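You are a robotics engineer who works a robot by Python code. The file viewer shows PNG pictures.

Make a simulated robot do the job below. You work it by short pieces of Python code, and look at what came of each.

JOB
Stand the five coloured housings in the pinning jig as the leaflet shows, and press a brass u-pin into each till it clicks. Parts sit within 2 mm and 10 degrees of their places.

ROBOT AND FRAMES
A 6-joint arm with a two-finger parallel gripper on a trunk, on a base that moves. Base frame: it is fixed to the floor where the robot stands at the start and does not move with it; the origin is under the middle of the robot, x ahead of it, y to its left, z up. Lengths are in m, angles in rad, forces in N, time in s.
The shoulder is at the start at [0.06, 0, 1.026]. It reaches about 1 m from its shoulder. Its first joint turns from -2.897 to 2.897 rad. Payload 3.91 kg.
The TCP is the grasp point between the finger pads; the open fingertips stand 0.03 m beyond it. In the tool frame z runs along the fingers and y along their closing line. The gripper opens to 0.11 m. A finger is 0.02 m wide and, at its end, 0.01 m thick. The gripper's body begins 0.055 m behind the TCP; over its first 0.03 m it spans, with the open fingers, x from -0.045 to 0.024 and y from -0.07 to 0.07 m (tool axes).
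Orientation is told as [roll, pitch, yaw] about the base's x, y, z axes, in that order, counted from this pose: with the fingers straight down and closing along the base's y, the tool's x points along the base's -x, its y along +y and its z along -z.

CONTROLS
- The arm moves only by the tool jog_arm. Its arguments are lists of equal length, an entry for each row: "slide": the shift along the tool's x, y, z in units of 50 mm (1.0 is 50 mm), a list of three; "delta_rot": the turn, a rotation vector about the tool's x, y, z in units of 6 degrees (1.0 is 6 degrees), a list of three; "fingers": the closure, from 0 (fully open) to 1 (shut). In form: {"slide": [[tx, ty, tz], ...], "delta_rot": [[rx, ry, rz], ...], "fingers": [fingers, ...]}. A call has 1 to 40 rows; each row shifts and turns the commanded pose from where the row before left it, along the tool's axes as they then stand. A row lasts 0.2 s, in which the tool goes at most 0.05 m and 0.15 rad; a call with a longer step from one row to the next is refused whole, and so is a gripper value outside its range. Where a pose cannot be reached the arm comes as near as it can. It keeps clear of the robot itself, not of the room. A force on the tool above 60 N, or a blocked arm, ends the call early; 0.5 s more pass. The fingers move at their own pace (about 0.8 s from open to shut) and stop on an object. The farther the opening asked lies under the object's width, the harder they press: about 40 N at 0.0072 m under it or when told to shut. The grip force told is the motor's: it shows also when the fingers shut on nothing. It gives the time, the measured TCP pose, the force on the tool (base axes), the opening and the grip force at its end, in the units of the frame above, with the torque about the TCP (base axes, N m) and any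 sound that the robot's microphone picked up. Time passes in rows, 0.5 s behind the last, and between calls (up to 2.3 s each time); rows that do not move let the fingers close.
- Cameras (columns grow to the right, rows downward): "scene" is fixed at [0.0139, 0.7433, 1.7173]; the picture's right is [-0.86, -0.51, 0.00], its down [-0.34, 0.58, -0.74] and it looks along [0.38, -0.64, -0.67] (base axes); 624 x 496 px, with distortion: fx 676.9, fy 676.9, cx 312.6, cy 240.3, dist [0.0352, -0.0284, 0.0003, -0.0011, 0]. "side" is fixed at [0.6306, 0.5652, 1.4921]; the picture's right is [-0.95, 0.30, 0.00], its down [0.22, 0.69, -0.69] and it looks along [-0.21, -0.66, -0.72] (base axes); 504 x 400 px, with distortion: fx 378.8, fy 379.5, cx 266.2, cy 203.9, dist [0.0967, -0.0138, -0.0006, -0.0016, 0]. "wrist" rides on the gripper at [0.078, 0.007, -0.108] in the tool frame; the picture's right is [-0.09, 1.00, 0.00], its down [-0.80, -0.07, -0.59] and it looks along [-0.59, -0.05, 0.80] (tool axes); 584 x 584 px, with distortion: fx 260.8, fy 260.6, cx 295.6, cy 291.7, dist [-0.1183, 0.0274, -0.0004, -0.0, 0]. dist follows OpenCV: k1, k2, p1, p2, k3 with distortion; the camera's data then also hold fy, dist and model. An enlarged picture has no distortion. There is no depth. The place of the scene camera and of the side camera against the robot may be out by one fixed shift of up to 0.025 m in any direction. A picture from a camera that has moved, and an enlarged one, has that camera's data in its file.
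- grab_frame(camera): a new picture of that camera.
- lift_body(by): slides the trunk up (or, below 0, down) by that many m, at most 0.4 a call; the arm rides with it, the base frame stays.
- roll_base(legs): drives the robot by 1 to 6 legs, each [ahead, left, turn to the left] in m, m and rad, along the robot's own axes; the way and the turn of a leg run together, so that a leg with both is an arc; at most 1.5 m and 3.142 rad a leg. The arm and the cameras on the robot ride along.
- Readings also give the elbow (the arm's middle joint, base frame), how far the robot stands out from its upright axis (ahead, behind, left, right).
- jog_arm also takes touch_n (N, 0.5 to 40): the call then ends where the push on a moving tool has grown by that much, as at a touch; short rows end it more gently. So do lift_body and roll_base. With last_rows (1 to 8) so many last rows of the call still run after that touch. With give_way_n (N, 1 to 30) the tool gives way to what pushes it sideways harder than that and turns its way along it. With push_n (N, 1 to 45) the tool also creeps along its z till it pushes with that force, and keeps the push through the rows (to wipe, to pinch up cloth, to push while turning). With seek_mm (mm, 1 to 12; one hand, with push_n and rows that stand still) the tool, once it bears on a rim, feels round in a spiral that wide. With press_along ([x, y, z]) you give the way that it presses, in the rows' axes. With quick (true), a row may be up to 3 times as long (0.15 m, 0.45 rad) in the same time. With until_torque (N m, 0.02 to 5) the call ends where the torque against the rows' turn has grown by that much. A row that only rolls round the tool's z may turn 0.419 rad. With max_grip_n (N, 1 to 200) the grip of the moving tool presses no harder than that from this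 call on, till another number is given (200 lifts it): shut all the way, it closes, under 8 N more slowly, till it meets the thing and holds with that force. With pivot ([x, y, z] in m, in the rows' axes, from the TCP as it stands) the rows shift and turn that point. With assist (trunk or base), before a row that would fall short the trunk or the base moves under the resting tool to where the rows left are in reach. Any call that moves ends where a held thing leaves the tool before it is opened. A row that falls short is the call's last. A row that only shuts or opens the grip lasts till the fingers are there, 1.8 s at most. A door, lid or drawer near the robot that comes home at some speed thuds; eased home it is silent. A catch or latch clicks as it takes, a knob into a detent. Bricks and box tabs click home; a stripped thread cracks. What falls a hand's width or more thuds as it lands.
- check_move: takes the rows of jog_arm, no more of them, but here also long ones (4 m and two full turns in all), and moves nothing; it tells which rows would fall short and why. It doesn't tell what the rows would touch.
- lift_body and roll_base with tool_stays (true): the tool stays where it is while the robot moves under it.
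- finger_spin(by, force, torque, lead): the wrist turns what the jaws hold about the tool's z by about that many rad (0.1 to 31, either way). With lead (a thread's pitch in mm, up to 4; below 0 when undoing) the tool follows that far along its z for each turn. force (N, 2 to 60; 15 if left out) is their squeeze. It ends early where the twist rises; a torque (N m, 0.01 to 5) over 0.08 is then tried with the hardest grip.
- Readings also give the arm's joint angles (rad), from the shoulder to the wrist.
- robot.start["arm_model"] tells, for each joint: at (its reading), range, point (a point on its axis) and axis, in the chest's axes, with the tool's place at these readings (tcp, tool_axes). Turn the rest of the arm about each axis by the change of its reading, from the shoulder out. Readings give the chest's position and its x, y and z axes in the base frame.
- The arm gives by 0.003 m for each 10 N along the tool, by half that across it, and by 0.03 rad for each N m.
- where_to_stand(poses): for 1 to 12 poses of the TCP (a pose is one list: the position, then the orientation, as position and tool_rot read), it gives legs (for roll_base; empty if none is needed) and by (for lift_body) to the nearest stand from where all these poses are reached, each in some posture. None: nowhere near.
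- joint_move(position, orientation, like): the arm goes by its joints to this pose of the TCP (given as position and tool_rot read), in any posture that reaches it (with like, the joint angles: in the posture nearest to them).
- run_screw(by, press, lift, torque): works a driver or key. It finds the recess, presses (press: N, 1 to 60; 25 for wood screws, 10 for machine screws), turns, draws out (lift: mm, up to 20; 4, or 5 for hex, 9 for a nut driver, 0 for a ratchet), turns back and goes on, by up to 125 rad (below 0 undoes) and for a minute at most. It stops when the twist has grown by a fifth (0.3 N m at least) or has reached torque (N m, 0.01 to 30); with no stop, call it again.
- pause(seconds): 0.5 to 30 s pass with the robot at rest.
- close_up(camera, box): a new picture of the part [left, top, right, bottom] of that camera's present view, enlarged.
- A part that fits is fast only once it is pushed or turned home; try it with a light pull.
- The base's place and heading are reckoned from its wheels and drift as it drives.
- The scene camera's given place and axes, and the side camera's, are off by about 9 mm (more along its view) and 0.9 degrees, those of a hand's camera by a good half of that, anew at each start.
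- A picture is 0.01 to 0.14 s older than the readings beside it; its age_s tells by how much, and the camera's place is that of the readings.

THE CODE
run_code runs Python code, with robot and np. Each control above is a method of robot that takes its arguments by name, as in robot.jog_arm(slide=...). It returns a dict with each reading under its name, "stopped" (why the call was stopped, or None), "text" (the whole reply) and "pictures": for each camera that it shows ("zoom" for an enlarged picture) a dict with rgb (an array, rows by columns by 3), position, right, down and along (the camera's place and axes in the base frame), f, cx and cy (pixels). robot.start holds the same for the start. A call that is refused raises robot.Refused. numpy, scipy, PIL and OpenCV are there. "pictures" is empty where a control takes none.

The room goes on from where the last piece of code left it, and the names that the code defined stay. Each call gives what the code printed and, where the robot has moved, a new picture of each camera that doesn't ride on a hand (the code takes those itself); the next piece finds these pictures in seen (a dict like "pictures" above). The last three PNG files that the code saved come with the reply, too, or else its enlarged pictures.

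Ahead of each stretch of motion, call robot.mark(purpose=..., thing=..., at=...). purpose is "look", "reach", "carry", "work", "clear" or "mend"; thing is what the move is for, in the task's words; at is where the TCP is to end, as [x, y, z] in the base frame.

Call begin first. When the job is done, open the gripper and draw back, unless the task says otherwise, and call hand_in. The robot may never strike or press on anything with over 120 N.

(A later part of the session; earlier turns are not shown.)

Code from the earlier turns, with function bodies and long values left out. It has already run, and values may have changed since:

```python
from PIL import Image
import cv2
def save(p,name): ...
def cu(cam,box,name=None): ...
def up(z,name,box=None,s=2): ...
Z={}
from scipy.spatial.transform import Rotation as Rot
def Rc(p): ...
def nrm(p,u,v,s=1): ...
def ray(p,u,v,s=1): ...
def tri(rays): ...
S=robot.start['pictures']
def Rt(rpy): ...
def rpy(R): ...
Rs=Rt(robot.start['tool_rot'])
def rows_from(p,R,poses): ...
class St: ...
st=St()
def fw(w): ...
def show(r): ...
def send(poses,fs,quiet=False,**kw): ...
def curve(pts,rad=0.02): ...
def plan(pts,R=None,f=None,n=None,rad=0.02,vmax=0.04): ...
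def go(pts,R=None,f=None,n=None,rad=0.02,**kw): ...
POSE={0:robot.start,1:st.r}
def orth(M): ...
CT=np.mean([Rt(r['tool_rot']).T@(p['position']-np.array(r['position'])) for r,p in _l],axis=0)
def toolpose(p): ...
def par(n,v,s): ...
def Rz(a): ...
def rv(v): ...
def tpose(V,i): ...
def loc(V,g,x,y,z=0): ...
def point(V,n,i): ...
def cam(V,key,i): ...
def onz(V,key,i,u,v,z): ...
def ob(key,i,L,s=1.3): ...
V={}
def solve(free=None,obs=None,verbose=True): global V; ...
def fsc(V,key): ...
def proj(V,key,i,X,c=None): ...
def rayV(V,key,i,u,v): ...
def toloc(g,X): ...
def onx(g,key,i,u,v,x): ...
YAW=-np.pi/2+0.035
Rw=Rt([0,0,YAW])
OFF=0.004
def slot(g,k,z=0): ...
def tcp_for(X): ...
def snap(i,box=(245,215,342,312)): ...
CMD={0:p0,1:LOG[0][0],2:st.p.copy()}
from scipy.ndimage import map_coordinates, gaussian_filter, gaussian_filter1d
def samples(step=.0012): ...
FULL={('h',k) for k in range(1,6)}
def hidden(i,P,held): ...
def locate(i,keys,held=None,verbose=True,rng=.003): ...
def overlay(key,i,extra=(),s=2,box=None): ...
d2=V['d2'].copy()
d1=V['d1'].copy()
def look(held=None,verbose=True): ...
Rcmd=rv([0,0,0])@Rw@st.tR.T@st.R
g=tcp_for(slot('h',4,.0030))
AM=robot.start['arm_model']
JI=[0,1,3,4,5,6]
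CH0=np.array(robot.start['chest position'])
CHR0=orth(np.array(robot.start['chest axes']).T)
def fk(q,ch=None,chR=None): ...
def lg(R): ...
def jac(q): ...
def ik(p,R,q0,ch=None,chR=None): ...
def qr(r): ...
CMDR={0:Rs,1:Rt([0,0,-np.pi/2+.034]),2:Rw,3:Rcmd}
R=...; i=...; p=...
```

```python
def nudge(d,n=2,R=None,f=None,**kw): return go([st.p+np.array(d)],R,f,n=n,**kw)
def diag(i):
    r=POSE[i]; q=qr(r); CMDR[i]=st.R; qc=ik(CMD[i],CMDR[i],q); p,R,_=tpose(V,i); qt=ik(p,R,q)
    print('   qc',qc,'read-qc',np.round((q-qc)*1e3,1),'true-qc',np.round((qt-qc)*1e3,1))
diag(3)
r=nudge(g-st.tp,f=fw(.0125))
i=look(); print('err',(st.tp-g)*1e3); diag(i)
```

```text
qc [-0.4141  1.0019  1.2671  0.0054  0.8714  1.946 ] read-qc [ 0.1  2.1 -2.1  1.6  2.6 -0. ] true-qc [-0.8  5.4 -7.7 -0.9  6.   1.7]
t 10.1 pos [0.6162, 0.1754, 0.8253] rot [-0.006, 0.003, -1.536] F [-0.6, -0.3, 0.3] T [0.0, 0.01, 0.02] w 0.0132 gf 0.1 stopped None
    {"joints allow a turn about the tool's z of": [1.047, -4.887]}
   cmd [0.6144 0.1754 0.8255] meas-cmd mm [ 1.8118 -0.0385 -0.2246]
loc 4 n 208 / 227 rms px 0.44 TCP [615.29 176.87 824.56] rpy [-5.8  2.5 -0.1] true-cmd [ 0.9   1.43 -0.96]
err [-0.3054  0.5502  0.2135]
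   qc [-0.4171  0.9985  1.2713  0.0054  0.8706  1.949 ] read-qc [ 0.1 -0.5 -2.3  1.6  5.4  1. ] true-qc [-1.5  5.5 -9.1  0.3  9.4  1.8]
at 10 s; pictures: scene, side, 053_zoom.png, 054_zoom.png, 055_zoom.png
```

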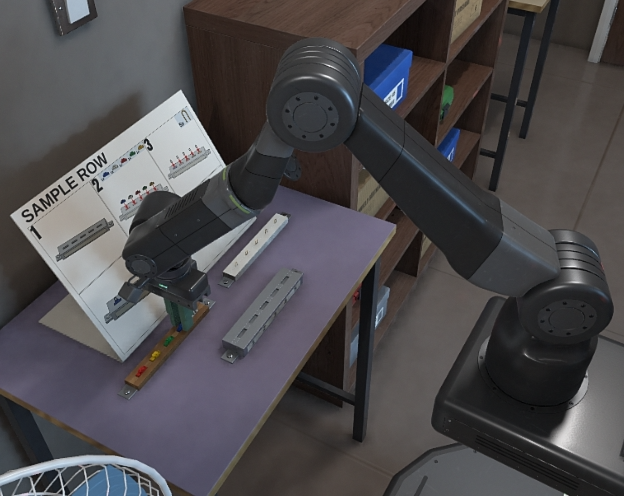

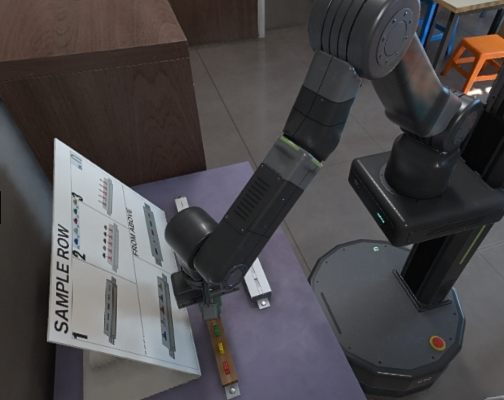

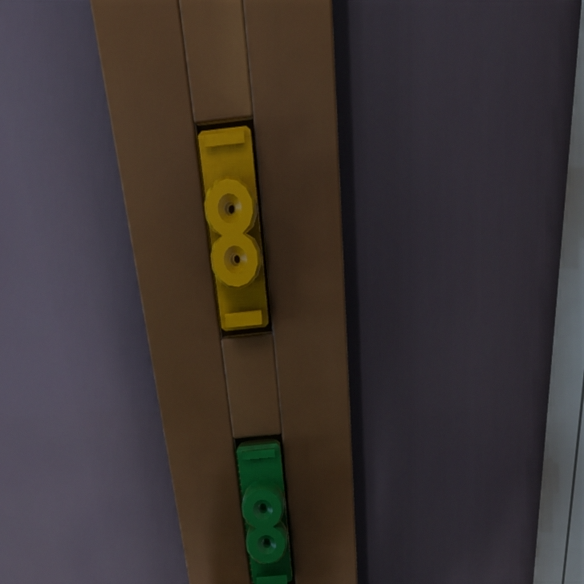

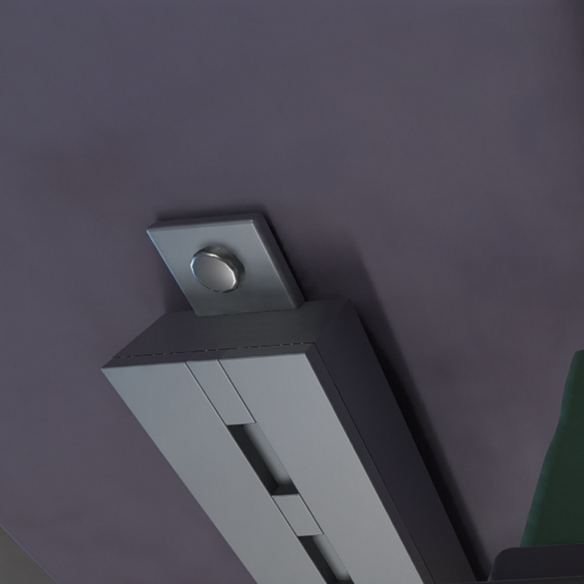

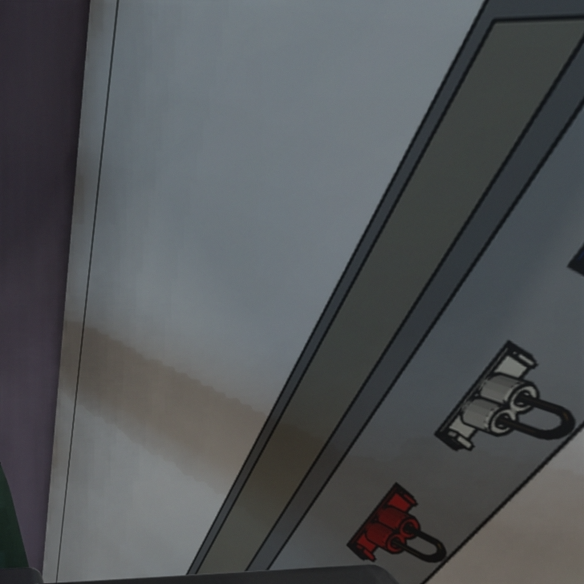

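```python
r=send([(st.p,st.R)],[1.0],max_grip_n=15)
i=look('h'); print('err',(st.tp-g)*1e3); diag(i)
def crop(i,box=(380,150,780,700),s=1.5,key=None,extra=(),gain=1.5,ov=True):
    key=key or 'w%d'%i
    im=overlay(key,i,extra) if ov else np.array(Image.fromarray(Z[key]['rgb']).resize((1168,1168),Image.LANCZOS))
    im=im[box[1]:box[3],box[0]:box[2]]; im=(255*(im/255.)**(1/gain)).astype(np.uint8)
    return Image.fromarray(im).resize((int(im.shape[1]*s),int(im.shape[0]*s)),Image.LANCZOS)
crop(i,(400,200,750,700),2).save('a.png')
```

```text
t 11.6 pos [0.6161, 0.1755, 0.8256] rot [-0.004, 0.001, -1.536] F [0.7, 0.2, -1.6] T [0.0, -0.04, 0.03] w 0.0056 gf 17.6 stopped None
    {'mean force': [0.18, -0.2, -0.03], "joints allow a turn about the tool's z of": [1.047, -4.887]}
   cmd [0.6144 0.1754 0.8255] meas-cmd mm [1.7118 0.0615 0.0754]
loc 5 n 180 / 204 rms px 0.41 TCP [615.2  176.99 824.73] rpy [-5.5  2.2  0. ] true-cmd [ 0.81  1.55 -0.8 ]
err [-0.39    0.6699  0.3824]
   qc [-0.4171  0.9985  1.2713  0.0054  0.8706  1.949 ] read-qc [-1.9 -0.5 -0.3 -0.4  3.4  2. ] true-qc [-1.9  5.1 -8.8 -0.3  9.3  2.4]
at 12 s; pictures: scene, side, a.png
```

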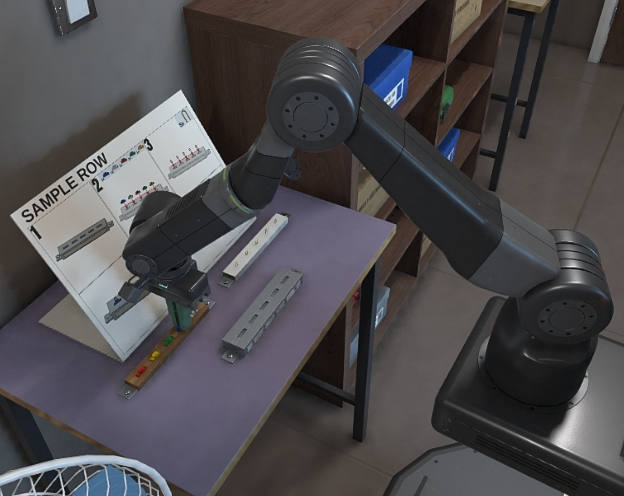

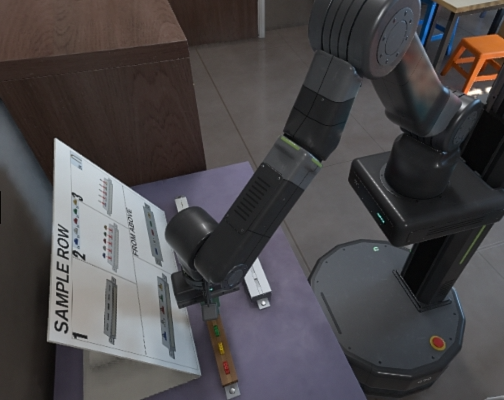

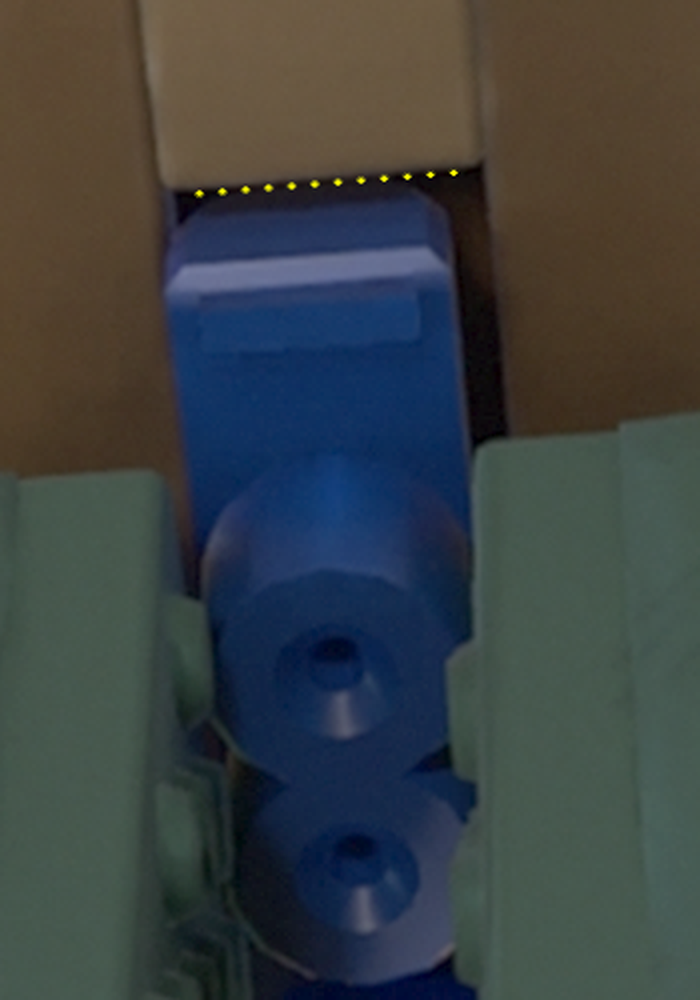

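```python
def intool(i,X): p,R,_=tpose(V,i); return R.T@(np.array(X)-p)
hh=[onz(V,'w5',5,*uv,V['h'][2]+V['hz'][0]) for uv in [(569,540),(579,637.5)]]
print([intool(5,h)*1e3 for h in hh],[toloc('h',h) for h in hh])
HT=intool(5,np.mean(hh,axis=0)); HB=HT+[0,0,.009]; REF=dict(i=5,HT=HT.copy())
FULL.discard(('h',4))
Rcmd=Rt([.002,.003,YAW])
t=slot('j',1,.0035)-Rw@HB; print(t)
robot.mark(purpose='carry',thing='blue housing',at=(t-[0,0,.0075]).tolist())
c=t-np.array([.0008,.0012,-.0008])
r=go([[st.p[0],st.p[1],c[2]+.018],c+[0,0,.018],c],Rcmd,rad=.02,n=12)
i=look('h'); print('err',(st.tp+st.tR@HB-slot('j',1))*1e3); diag(i)
crop(i,(400,150,750,700),2).save('a.png')
```

```text
[array([ 5.6921,  0.0226, 26.5427]), array([ 0.5486, -0.0098, 26.5317])] [array([ -0.4891, -33.567 ,   6.8524]), array([ -0.5228, -38.7104,   6.8524])]
[0.5116 0.1414 0.8403]
t 14.4 pos [0.511, 0.1402, 0.8413] rot [-0.004, 0.003, -1.536] F [0.2, -0.5, 0.0] T [0.0, 0.02, 0.01] w 0.0056 gf 17.8 stopped None
    {"joints allow a turn about the tool's z of": [1.047, -4.887]}
   cmd [0.5108 0.1402 0.8411] meas-cmd mm [ 0.1839 -0.02    0.2456]
loc 6 n 200 / 204 rms px 0.39 TCP [511.27 141.11 840.28] rpy [-3.2  2.  -0.3] true-cmd [ 0.45  0.89 -0.78]
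err [-0.4593 -0.2457  3.5288]
   qc [-0.4389  0.8154  1.6434  0.003   0.6799  1.9723] read-qc [ 0.9  1.6 -2.4  4.   6.1 -3.3] true-qc [-0.8  3.8 -5.8  1.8  7.1 -0.2]
at 14 s; pictures: scene, side, a.png
```

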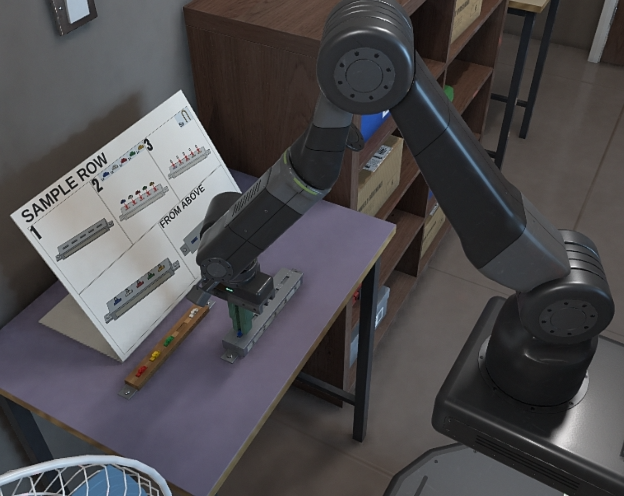

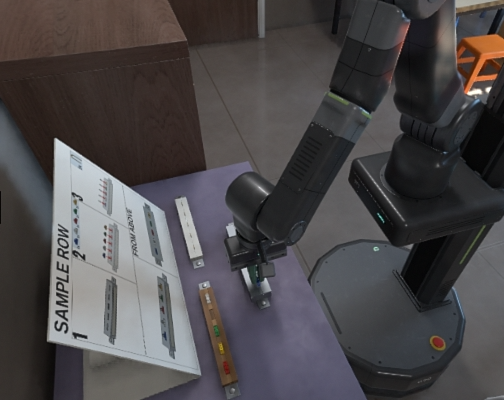

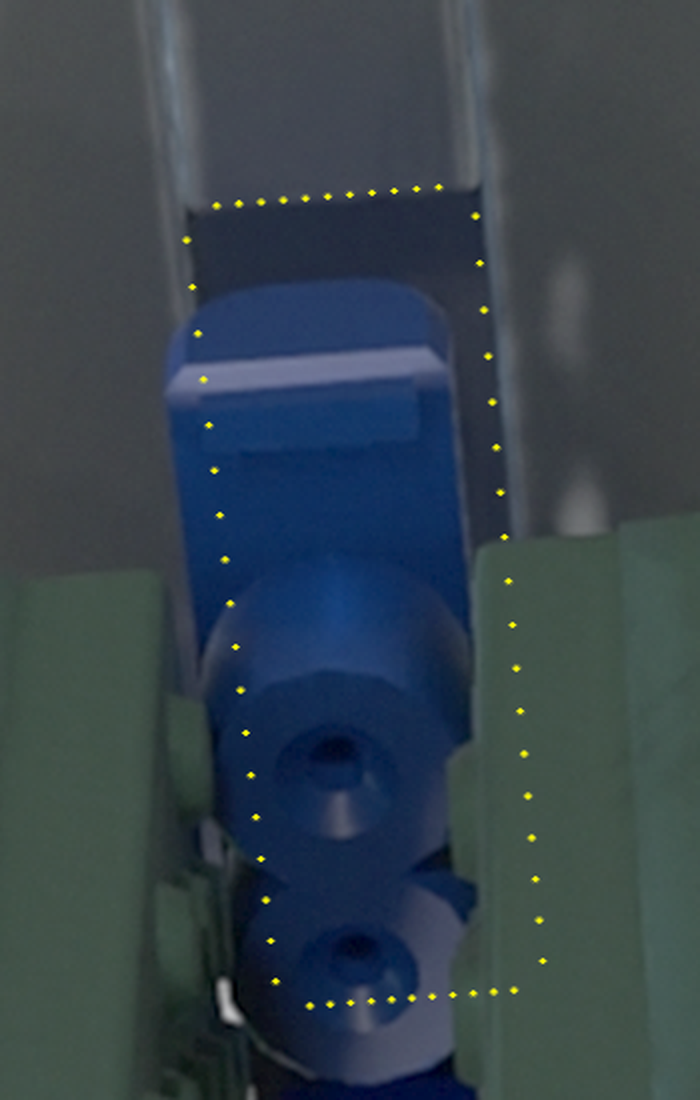

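```python
def lower(dxy,dzs,**kw):
    b=st.p+np.r_[dxy[:2],0]; poses=[(b-[0,0,z],st.R) for z in np.cumsum(dzs)]
    return send(poses,[st.f]*len(poses),**kw)
e=st.tp+st.tR@HB-slot('j',1); off0=st.off.copy()
r=lower(-e,[.001,.0015,.0015,.0015,.0012,.0008,.0005],touch_n=4)
print(r['text'])
i=look('h'); print('err',(st.tp+st.tR@HB-slot('j',1))*1e3); diag(i)
crop(i,(400,150,750,700),1.5,ov=False).save('a.png')
```

```text
t 16.4 pos [0.5125, 0.1404, 0.8345] rot [-0.006, 0.003, -1.536] F [-1.0, 0.4, 0.0] T [0.0, 0.02, 0.01] w 0.0056 gf 17.1 stopped stopped in row 7: the force on the tool changed by as much as was asked; the commanded pose now lies on the row's line, as far along as the tool got
    {"joints allow a turn about the tool's z of": [1.047, -4.887], 'stopped in row 7': "the force on the tool changed by as much as was asked; the commanded pose now lies on the row's line, as far along as the tool got"}
   cmd [0.5113 0.1405 0.8331] meas-cmd mm [ 1.2246 -0.0657  1.4456]
time_s: 16.4
position: [0.5125, 0.1404, 0.8345]
tool_rot: [-0.006, 0.003, -1.536]
ft_force: [-1.0, 0.4, 0.0]
torque: [0.0, 0.02, 0.01]
width: 0.0056
gripper_force: 17.1
joint angles: [-0.438, 0.831, 0.0, 1.637, 0.007, 0.674, 1.969]
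elbow: [0.3191, 0.1195, 1.352]
joints allow a turn about the tool's z of: [1.047, -4.887]
trunk travel left (down, up): [-0.441, 0.099]
robot x, y, heading: [0.004, -0.0003, 0.005]
stands out: [0.57, 0.28, 0.28, 0.28]
chest position: [0.0024, 0.0007, 1.0262]
chest axes: [[1.0, 0.0, -0.0012], [0.0, 1.0, -0.0007], [0.0012, 0.0007, 1.0]]
stopped in row 7: the force on the tool changed by as much as was asked; the commanded pose now lies on the row's line, as far along as the tool got
loc 7 n 183 / 194 rms px 0.37 TCP [512.32 141.48 834.29] rpy [-6.8  2.  -1. ] true-cmd [1.04 1.02 1.23]
err [ 0.463   0.1258 -2.4616]
   qc [-0.439   0.8328  1.6426  0.003   0.6633  1.9723] read-qc [ 1.  -1.8 -5.6  4.  10.7 -3.3] true-qc [  0.1   1.2 -10.6   3.9  17.9  -2.2]
at 16 s; pictures: scene, side, a.png
```

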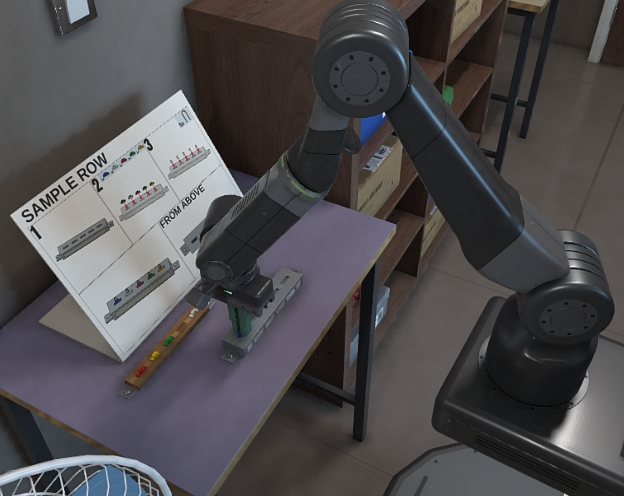

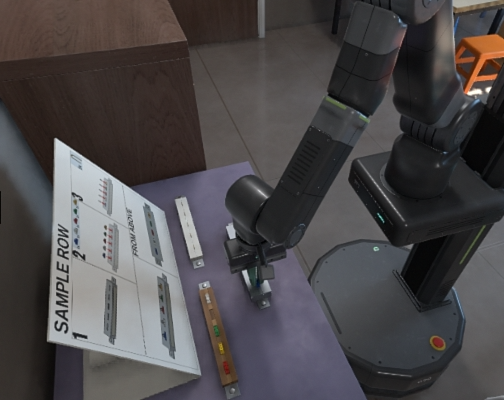

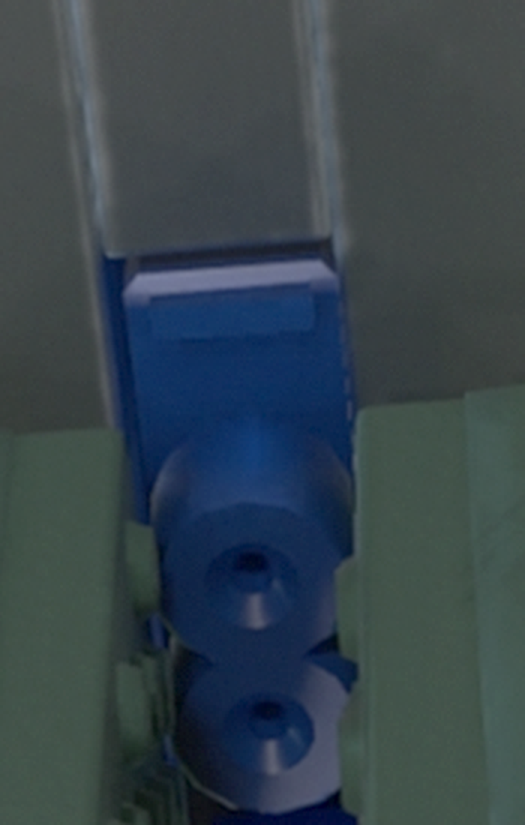

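```python
def ontool(i,u,v,ax,val,key=None):
    o,d=rayV(V,key or 'w%d'%i,i,u,v); p,R,_=tpose(V,i); o=R.T@(o-p); d=R.T@d; return o+d*(val-o[ax])/d[ax]
for nm,uv in [('bottom of end face',(320,281)),('top of end face',(310,355))]:
    print(nm,(ontool(6,400+uv[0]/2,150+uv[1]/2,0,HT[0]+.0107)-HT)*1e3)
print('barrel foot',(ontool(6,400+335/2,150+553/2,0,HT[0]+.0056)-HT)*1e3)
for uv in [(166,400),(452,368)]: print('top',(ontool(6,400+uv[0]/2,150+uv[1]/2,2,HT[2]+.0052)-HT)*1e3)
Z['sc_t']=cu('scene',[190,290,294,373]); up(Z['sc_t'],'a.png',(220,190,400,350),5)
```

```text
bottom of end face [10.7     0.3044  8.9361]
top of end face [10.7     0.1226  5.0286]
barrel foot [5.6    0.1918 5.265 ]
top [ 9.8087 -3.2559  5.2   ]
top [10.0146  3.2834  5.2   ]
at 16 s; pictures: a.png
```

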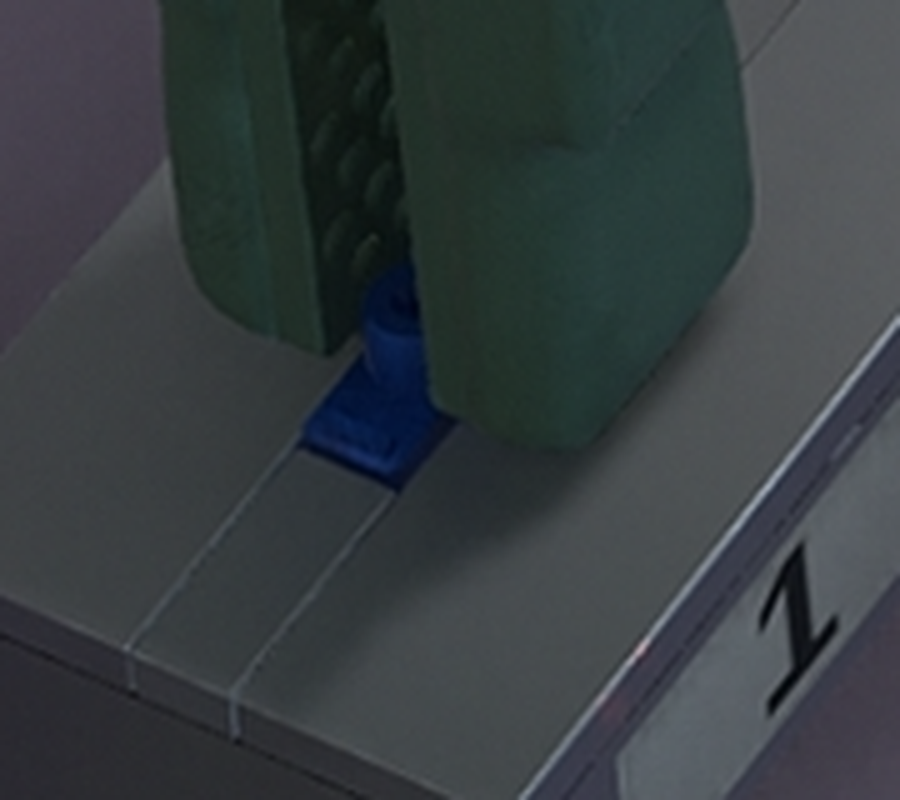

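```python
def resync(): st.p=np.r_[st.p[:2],st.tp[2]+.0008]
resync(); FULL.add(('j',1))
Rcmd=Rt([.005,.001,YAW])
TYP=np.array([.0008,.0011,-.0008])
def leave_to(c,w,zc,n=12,rad=.02):
    poses,fs,u=plan([[st.p[0],st.p[1],zc],[c[0],c[1],zc],c],Rcmd,fw(w),n,rad)
    return send([(st.p,st.R)]+poses,[fw(w)]+fs)
def release(w,thing):
    robot.mark(purpose='clear',thing=thing,at=st.tp.tolist()); return send([(st.p,st.R)],[fw(w)],quiet=True)
def arc(c,zc,n=12,rad=.02,f=None): return go([[st.p[0],st.p[1],zc],[c[0],c[1],zc],c],Rcmd,f,n,rad)
g=tcp_for(slot('h',5,.0028))+Rw[:,0]*.0005
release(.014,'blue housing')
robot.mark(purpose='reach',thing='white housing',at=g.tolist())
r=arc(g-TYP+[0,0,.003],.855,n=11)
i=look(); print('err',(st.tp-g)*1e3); diag(i)
def hmodel():
    P=[];N=[]
    for s in (1,-1):
        for a in np.linspace(0,2*np.pi,36,endpoint=False):
            n=np.array([np.cos(a),np.sin(a),0]); c=np.array([0,s*.0026,0])
            P.append(c+n*.00138);N.append(n)
            if s*n[1]>-.7: P.append(c+n*.00295);N.append(n)
    return np.array(P),np.array(N)
def fit2d(key,i,X0,P,N,axes,rng=.0016,step=.00005):
    im=np.log(Z[key]['rgb'].astype(float)+15)
    gx=np.stack([gaussian_filter(im[...,c],.8,order=(0,1)) for c in range(3)]); gy=np.stack([gaussian_filter(im[...,c],.8,order=(1,0)) for c in range(3)])
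    pr=lambda X:(proj(V,key,i,X)+.5)/2-.5
    T=np.cross(N,np.cross(axes[0],axes[1])); t=pr(X0+P+T*1e-4)-pr(X0+P); t/=np.linalg.norm(t,axis=1)[:,None]; n=np.c_[-t[:,1],t[:,0]]
    gr=np.arange(-rng,rng+1e-7,step); GG=np.array(np.meshgrid(gr,gr)).reshape(2,-1).T@np.array(axes)
    uv=pr(X0+GG[:,None]+P[None]); co=[uv[...,1],uv[...,0]]
    s=np.sqrt(sum((map_coordinates(gx[c],co,order=1)*n[:,0]+map_coordinates(gy[c],co,order=1)*n[:,1])**2 for c in range(3)))
    s=np.sqrt(np.minimum(s,.15)).mean(1); X=X0+GG[s.argmax()]; return X,X+P
def findh(key,i,X0,**kw):
    P,N=hmodel(); Q=Rz(.0353); return fit2d(key,i,X0,P@Q.T,N@Q.T,[Q[:,0],Q[:,1]],**kw)
X,pts=findh('w5',5,slot('h',4,V['hz'][0])); print('test',toloc('h',X))
X,pts=findh('w%d'%i,i,slot('h',5,V['hz'][0])); print('white',toloc('h',X))
def side(*ims):
    o=Image.new('RGB',(sum(a.width for a in ims),max(a.height for a in ims))); x=0
    for a in ims: o.paste(a,(x,0)); x+=a.width
    return o
def scene_at(X,half=50,s=6,cam_='scene',gain=1.3):
    k={'scene':'sc','side':'sd'}[cam_]; o,R=cam(V,k+'_j',0); q=(np.array(X)-o)@R; p=S[cam_]; u=p['f']*q[0]/q[2]+p['cx']; v=p['f']*q[1]/q[2]+p['cy']
    a,b=(52,41) if k=='sc' else (42,33)
    Z[k+'_t']=cu(cam_,[int(u-a),int(v-b),int(u+a),int(v+b)]); c=np.rint(proj(V,k+'_t',0,X)/2).astype(int); st.sc_org=(c-half,s)
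    im=Z[k+'_t']['rgb'][c[1]-half:c[1]+half,c[0]-half:c[0]+half]; im=(255*(im/255.)**(1/gain)).astype(np.uint8)
    return Image.fromarray(im).resize((int(2*half*s),int(2*half*s)),Image.LANCZOS)
side(crop(i,(350,200,800,700),1.3,extra=pts[::2]),scene_at(slot('j',1))).save('a.png')
```

```text
t 20.1 pos [0.6168, 0.1399, 0.8256] rot [0.003, 0.0, -1.536] F [-0.3, -0.4, 0.8] T [0.01, 0.01, 0.01] w 0.0137 gf 0.1 stopped None
    {"joints allow a turn about the tool's z of": [1.047, -4.887]}
   cmd [0.616  0.1397 0.8279] meas-cmd mm [ 0.756   0.16   -2.3467]
loc 8 n 262 / 296 rms px 0.49 TCP [616.37 140.27 826.01] rpy [ 2.1 -0.9 -0.6] true-cmd [ 0.32  0.53 -1.94]
err [-0.4787 -0.5652  1.8593]
   qc [-0.3601  0.9805  1.3053 -0.001   0.8508  1.8965] read-qc [ 0.1  0.5  3.7 -1.  -2.8  0.5] true-qc [-1.   5.1 -3.8 -1.2  2.   2.4]
test [ -0.6    -36.2      6.8524]
white [  0.1    -72.05     6.8524]
at 20 s; pictures: scene, side, a.png
```

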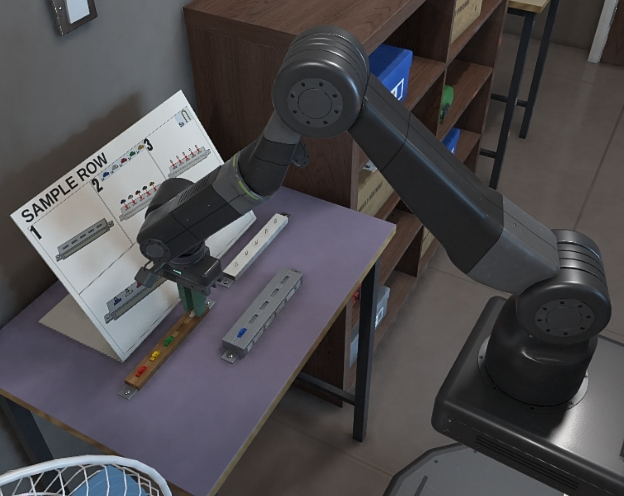

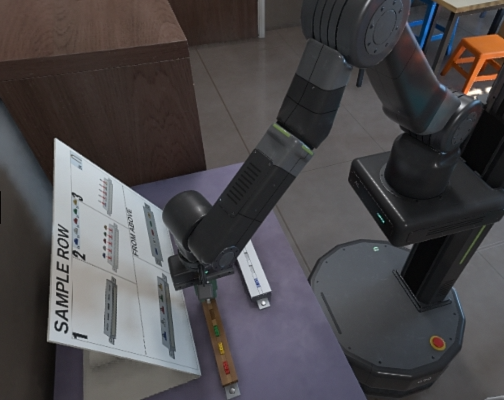

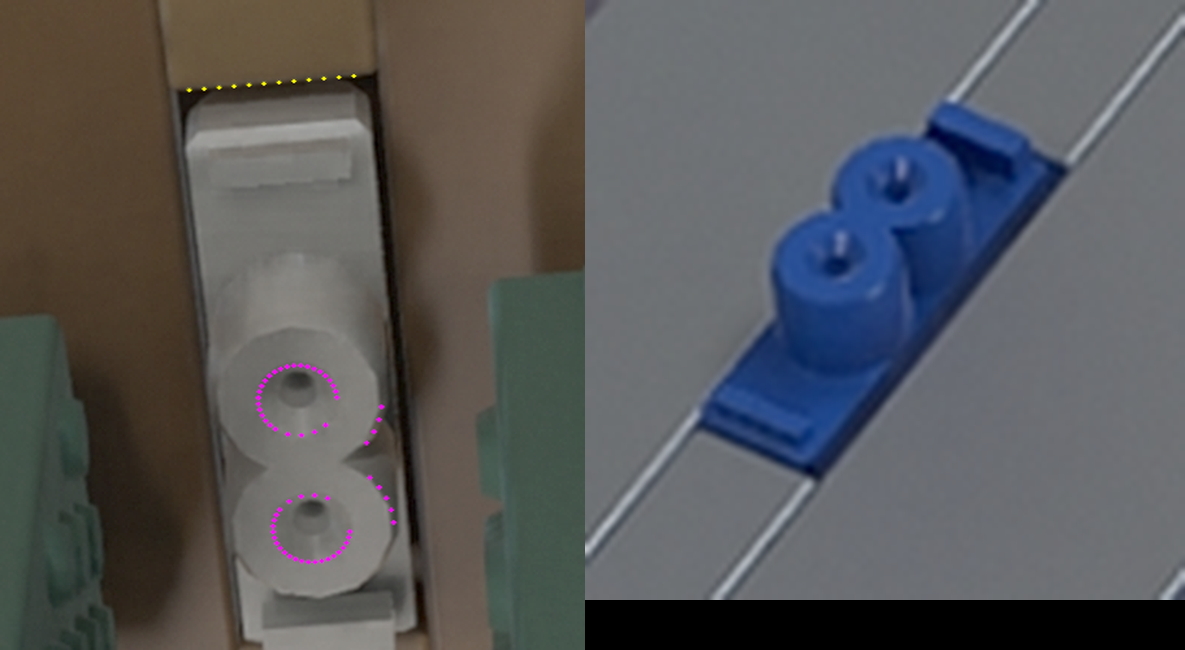

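```python
HH=.0104
def grasp(d,N=15):
    poses,fs,u=plan([st.p+d],n=2)
    return send(poses+[poses[-1]],fs+[1.0],max_grip_n=N)
def take_housing(k,j,name):
    global HT,HB
    r=grasp((g-st.tp)*[.9,.7,1]); assert .0045<r['width']<.007
    i=look('h'); X,pts=findh('w%d'%i,i,slot('h',k,V['hz'][0])); HT=intool(i,X); HB=HT+[0,0,HH]; print('in strip',toloc('h',X),'in tool',HT*1e3)
    a=crop(i,(400,150,750,700),1.2,extra=pts[::3]); FULL.discard(('h',k))
    t=slot('j',j,.003)-Rw@HB
    robot.mark(purpose='carry',thing=name,at=(t-[0,0,.007]).tolist())
    c=t-TYP; arc(c,c[2]+.017,n=int(10+np.linalg.norm(c-st.p)/.05))
    i=look('h'); X,pts=findh('w%d'%i,i,st.tp+st.tR@HT); print('in tool now',intool(i,X)*1e3)
    print('err',(st.tp+st.tR@HB-slot('j',j))*1e3); diag(i)
    side(a,crop(i,(400,150,750,700),1.2,extra=pts[::3])).save('a.png')
TYP=np.array([.0003,.0006,-.0018])
take_housing(5,2,'white housing')
```

```text
t 21.9 pos [0.6171, 0.1422, 0.8244] rot [-0.003, -0.004, -1.536] F [-0.1, 0.3, -0.3] T [0.0, 0.0, -0.03] w 0.0056 gf 16.7 stopped None
    {"joints allow a turn about the tool's z of": [1.047, -4.887]}
   cmd [0.6165 0.1401 0.8261] meas-cmd mm [ 0.6251  2.0644 -1.6874]
loc 9 n 226 / 266 rms px 0.51 TCP [616.6  141.92 824.35] rpy [-1.9 -3.6 -0.2] true-cmd [ 0.13  1.78 -1.74]
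in strip [ -0.2    -72.       6.8524] in tool [ 2.5094  0.0523 26.1376]
t 24.6 pos [0.5133, 0.1064, 0.8398] rot [-0.003, -0.004, -1.536] F [0.9, -0.8, -0.1] T [0.0, 0.0, 0.0] w 0.0056 gf 17.2 stopped None
    {"joints allow a turn about the tool's z of": [1.047, -4.887]}
   cmd [0.5125 0.1055 0.8426] meas-cmd mm [ 0.7778  0.9485 -2.7548]
loc 10 n 240 / 259 rms px 0.35 TCP [513.43 106.15 841.17] rpy [-2.2 -2.   0.1] true-cmd [ 0.9   0.7  -1.38]
in tool now [ 2.5094 -0.0477 26.1378]
err [0.5273 0.0241 3.4123]
   qc [-0.3697  0.8022  1.6689 -0.0013  0.6655  1.9064] read-qc [-0.3  3.8 -3.9 -1.7  4.5  1.6] true-qc [-0.9  6.2 -7.9 -0.7  9.4  1.3]
at 25 s; pictures: scene, side, a.png
```

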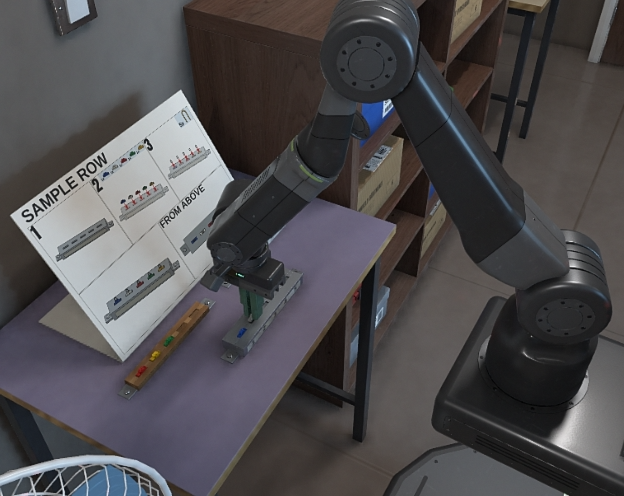

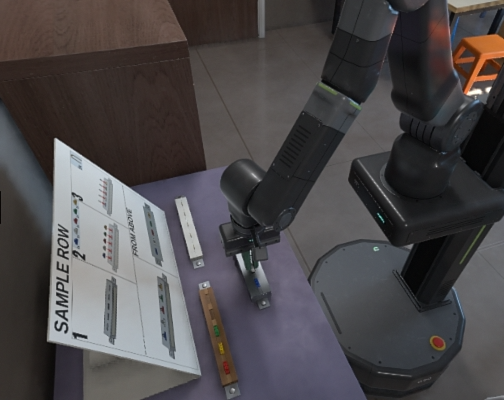

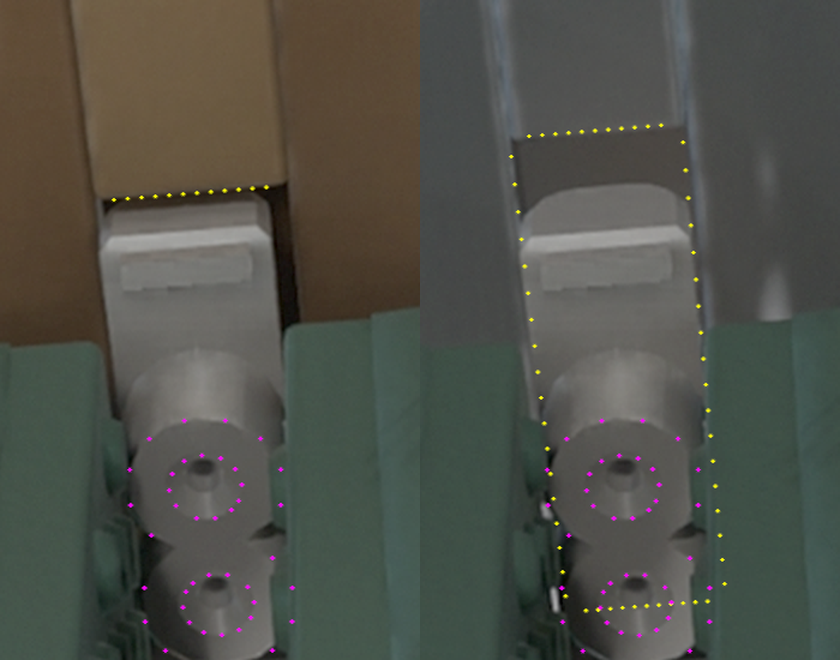

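```python
def set_housing(j):
    e=st.tp+st.tR@HB-slot('j',j); D=e[2]+.004+.0015
    dz=np.array([.001,.0015,.0015,.0015,.0012,.001,.0008,.0005]); dz*=D/dz.sum()
    r=lower(-e*.9,dz,touch_n=4)
    i=look('h'); e=(st.tp+st.tR@HB-slot('j',j)); print('err',e*1e3); 
    X,pts=findh('w%d'%i,i,st.tp+st.tR@HT); print('in tool now',intool(i,X)*1e3)
    if r['stopped']: st.p[2]=st.tp[2]-TYP[2]
    crop(i,(400,150,750,700),1.2,ov=False).save('a.png'); return e
e=set_housing(2)
```

```text
t 26.4 pos [0.5134, 0.106, 0.8334] rot [-0.001, -0.002, -1.536] F [-0.3, 1.0, 2.7] T [0.0, 0.0, 0.03] w 0.0056 gf 16.7 stopped None
    {"joints allow a turn about the tool's z of": [1.047, -4.887]}
   cmd [0.512  0.1054 0.8336] meas-cmd mm [ 1.3523  0.5702 -0.2425]
loc 11 n 206 / 230 rms px 0.40 TCP [513.   106.43 833.5 ] rpy [ 0.2 -1.1  0.8] true-cmd [ 0.96  1.   -0.14]
err [ 0.1892  0.3417 -4.2525]
in tool now [ 2.5094 -0.0477 26.1376]
at 26 s; pictures: scene, side, a.png
```

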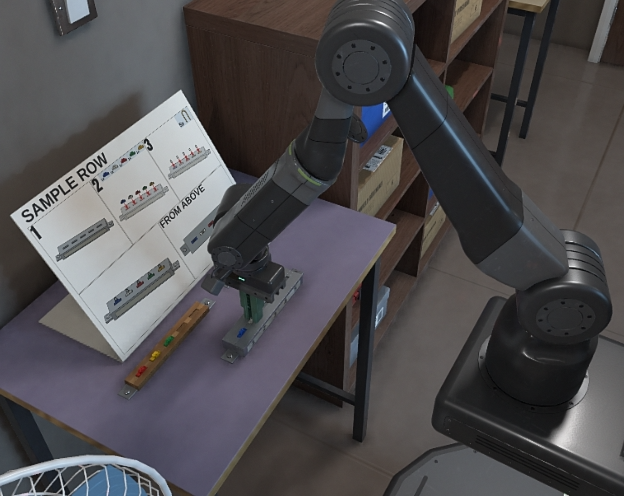

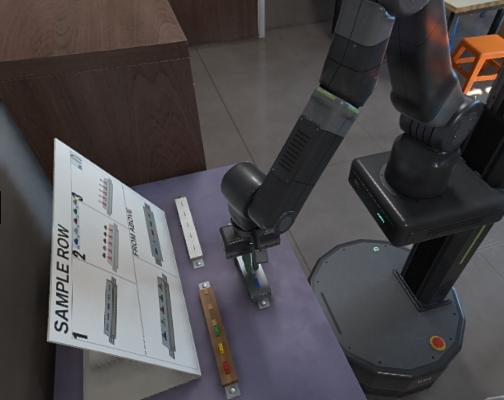

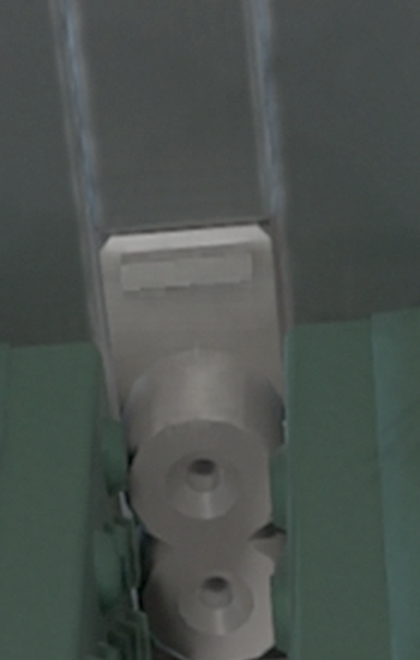

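```python
TYP=np.array([.0005,.0009,-.0016])
def next_housing(j,prev,k,name):
    global g
    FULL.add(('j',j)); release(.014,prev)
    g=tcp_for(slot('h',k,.0028))
    robot.mark(purpose='reach',thing=name,at=g.tolist())
    c=g-TYP+[0,0,.003]; arc(c,.858,n=int(10+np.linalg.norm(c-st.p)/.05))
    i=look(); print('err',(st.tp-g)*1e3)
    X,pts=findh('w%d'%i,i,slot('h',k,V['hz'][0])); print(name,toloc('h',X))
    side(crop(i,(350,200,800,700),1.0,extra=pts[::3]),scene_at(slot('j',j),s=5)).save('a.png')
next_housing(2,'white housing',1,'red housing')
```

```text
t 30.3 pos [0.61, 0.284, 0.8265] rot [0.004, 0.0, -1.535] F [-0.4, -0.5, 0.5] T [0.01, 0.0, 0.03] w 0.0135 gf 0.1 stopped None
    {"joints allow a turn about the tool's z of": [0.873, -5.061]}
   cmd [0.6113 0.2834 0.8287] meas-cmd mm [-1.2816  0.6493 -2.2467]
loc 12 n 47 / 51 rms px 0.41 TCP [610.65 284.66 826.75] rpy [ 3.4 -1.6 -0. ] true-cmd [-0.63  1.31 -2.  ]
err [-1.1282  0.413   2.6043]
red housing [ 0.15   71.95    6.8524]
at 30 s; pictures: scene, side, a.png
```

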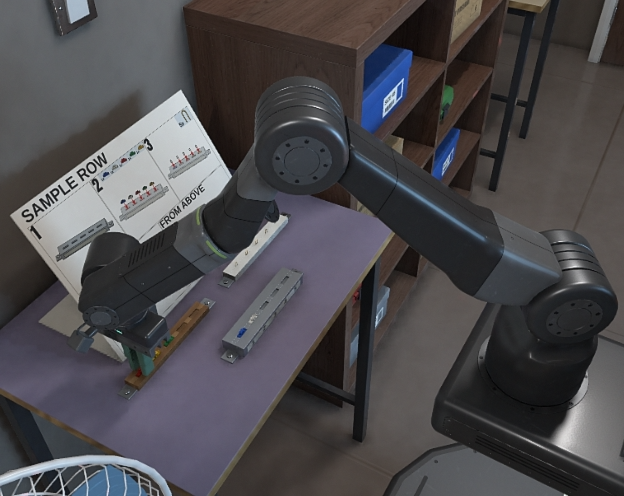

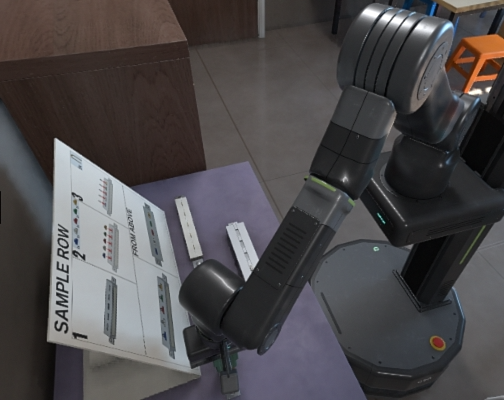

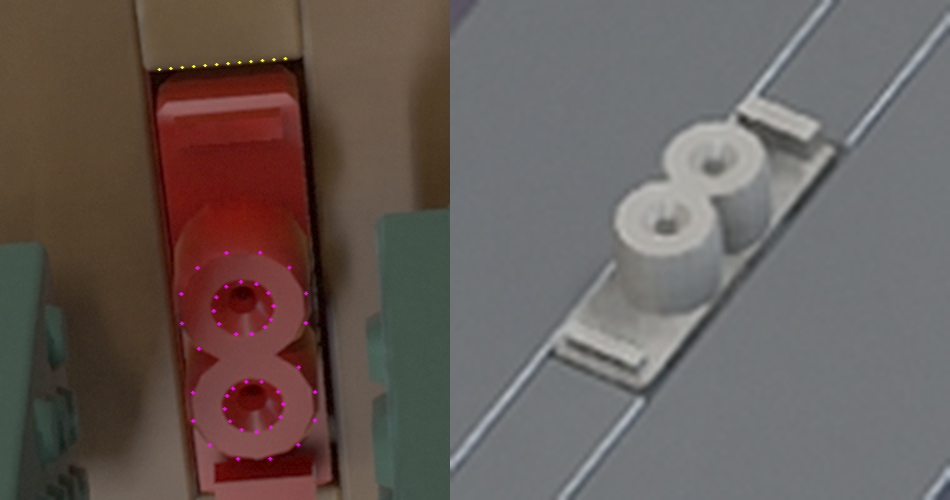

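```python
TYP=np.array([.0008,.0008,-.0015])
take_housing(1,3,'red housing')
```

```text
t 32.1 pos [0.6119, 0.2839, 0.8241] rot [0.005, 0.0, -1.535] F [-0.9, 0.3, 0.1] T [-0.04, 0.02, -0.02] w 0.0054 gf 17.7 stopped None
    {"joints allow a turn about the tool's z of": [0.873, -5.061]}
   cmd [0.6123 0.2831 0.8261] meas-cmd mm [-0.397   0.8384 -2.0423]
loc 13 n 20 / 21 rms px 0.12 TCP [612.23 283.9  822.35] rpy [ 5.5 -2.4  0.5] true-cmd [-0.07  0.84 -3.79]
in strip [ 0.7    72.8     6.8524] in tool [ 5.2247  0.1367 24.1384]
t 35.2 pos [0.5143, 0.0679, 0.8405] rot [0.005, 0.0, -1.535] F [0.3, 0.7, 0.1] T [0.06, 0.01, 0.0] w 0.0054 gf 17.1 stopped None
    {"joints allow a turn about the tool's z of": [1.047, -4.712]}
   cmd [0.5133 0.0666 0.8403] meas-cmd mm [0.9937 1.3426 0.2444]
loc 14 n 150 / 184 rms px 0.39 TCP [513.93  67.79 839.82] rpy [ 4.8 -2.  -1.2] true-cmd [ 0.63  1.24 -0.44]
in tool now [ 5.2747  0.0866 24.138 ]
err [0.0019 0.371  4.0536]
   qc [-0.2883  0.799   1.6894 -0.0006  0.6482  1.8246] read-qc [-1.7 -1.   1.6 -2.4 -2.2  2.4] true-qc [-3.5  2.2 -2.  -4.8  0.8  8.5]
at 35 s; pictures: scene, side, a.png
```

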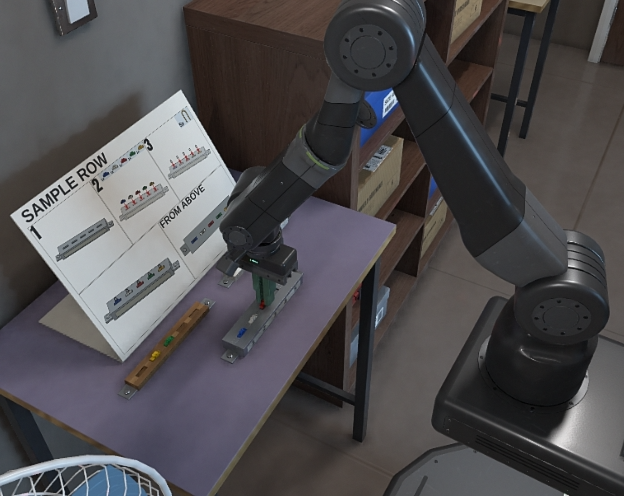

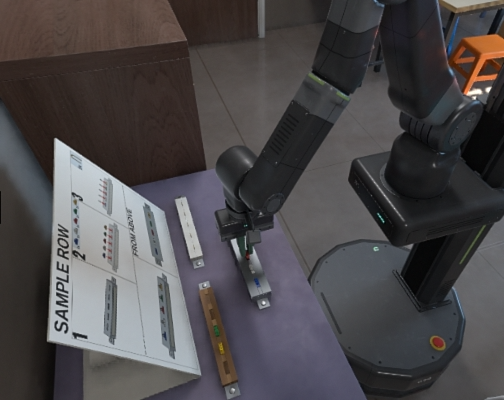

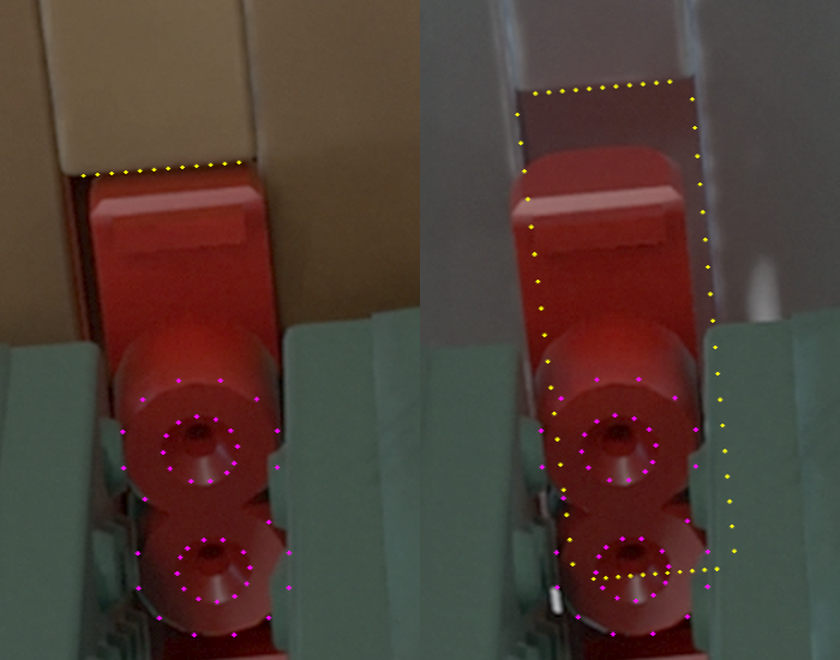

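```python
o=CT+V['w'][:3]; HT=o+(HT-o)*(.0259-o[2])/(HT[2]-o[2]); HB=HT+[0,0,HH]; print(HT*1e3,(st.tp+st.tR@HB-slot('j',3))*1e3)
def look(held=None,verbose=True):
    st.i+=1; i=st.i; snap(i); keys=['w%d'%i]
    for nm,b in (('u',[215,50,375,215]),('m',[235,140,355,260]),('l',[70,170,240,360]),('r',[350,120,560,350])):
        Z['w%d%s'%(i,nm)]=cu('wrist',b); keys.append('w%d%s'%(i,nm))
    st.tp,st.tR=locate(i,keys,held,verbose); st.off=st.tp-st.p; return i
e=set_housing(3)
```

```text
[ 4.227   0.0258 25.9   ] [-0.0666 -0.6333  2.2934]
t 37.2 pos [0.5143, 0.067, 0.8325] rot [0.005, 0.0, -1.535] F [0.8, 0.4, 1.6] T [0.0, -0.02, 0.02] w 0.0054 gf 17.4 stopped stopped in row 7: the force on the tool changed by as much as was asked; the commanded pose now lies on the row's line, as far along as the tool got
    {"joints allow a turn about the tool's z of": [1.047, -4.712], 'stopped in row 7': "the force on the tool changed by as much as was asked; the commanded pose now lies on the row's line, as far along as the tool got"}
   cmd [0.5134 0.0671 0.8325] meas-cmd mm [ 0.9338 -0.1273  0.0379]
loc 15 n 183 / 218 rms px 0.55 TCP [513.77  68.25 832.17] rpy [ 7.6 -2.4 -0.8] true-cmd [ 0.4   1.13 -0.29]
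err [-0.129  -0.1822 -5.3575]
in tool now [ 4.1769 -0.0241 25.8997]
at 37 s; pictures: scene, side, a.png
```

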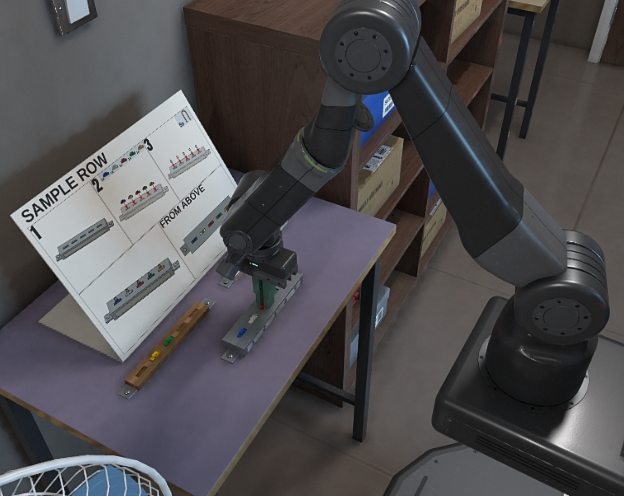

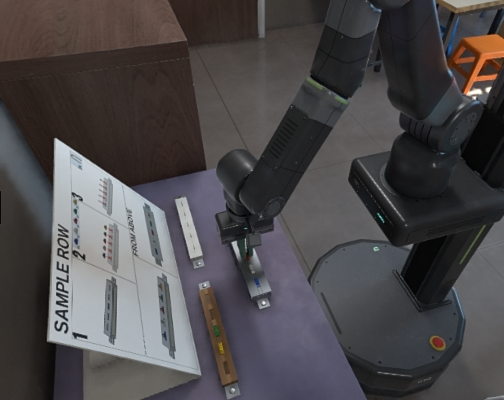

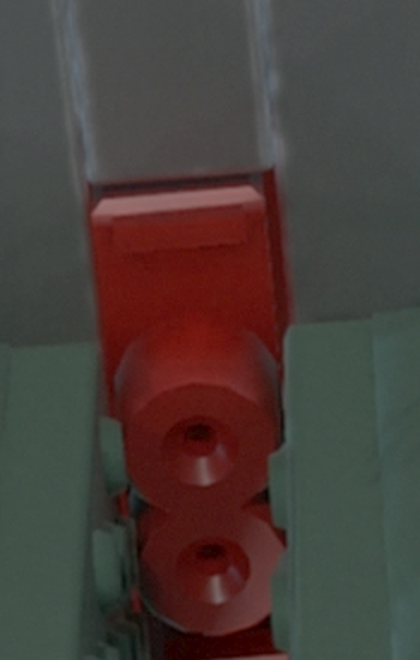

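```python
TYP=np.array([.0000,.0012,-.0015]); Rcmd=Rt([.003,.002,YAW])
next_housing(3,'red housing',3,'green housing')
Z['sc_t']=cu('scene',[210,270,314,353])
for j in (1,2,3):
    X,_=findh('sc_t',0,slot('j',j,.006)); print(j,toloc('j',X))
```

```text
t 41.3 pos [0.6157, 0.213, 0.8269] rot [0.001, -0.003, -1.537] F [-0.8, 1.0, -0.5] T [0.01, 0.01, 0.04] w 0.0133 gf 0.0 stopped None
    {"joints allow a turn about the tool's z of": [0.873, -4.887]}
   cmd [0.6143 0.2111 0.8286] meas-cmd mm [ 1.3784  1.9045 -1.7467]
loc 16 n 230 / 287 rms px 0.55 TCP [615.7  213.37 827.31] rpy [ 2.8 -1.   1.6] true-cmd [ 1.38  2.27 -1.34]
err [1.3806 1.0704 3.1608]
green housing [ 0.15   -0.15    6.8524]
1 [ 0.1 72.2  6. ]
2 [-0.2 36.4  6. ]
3 [-0.3  0.   6. ]
at 41 s; pictures: scene, side, a.png
```

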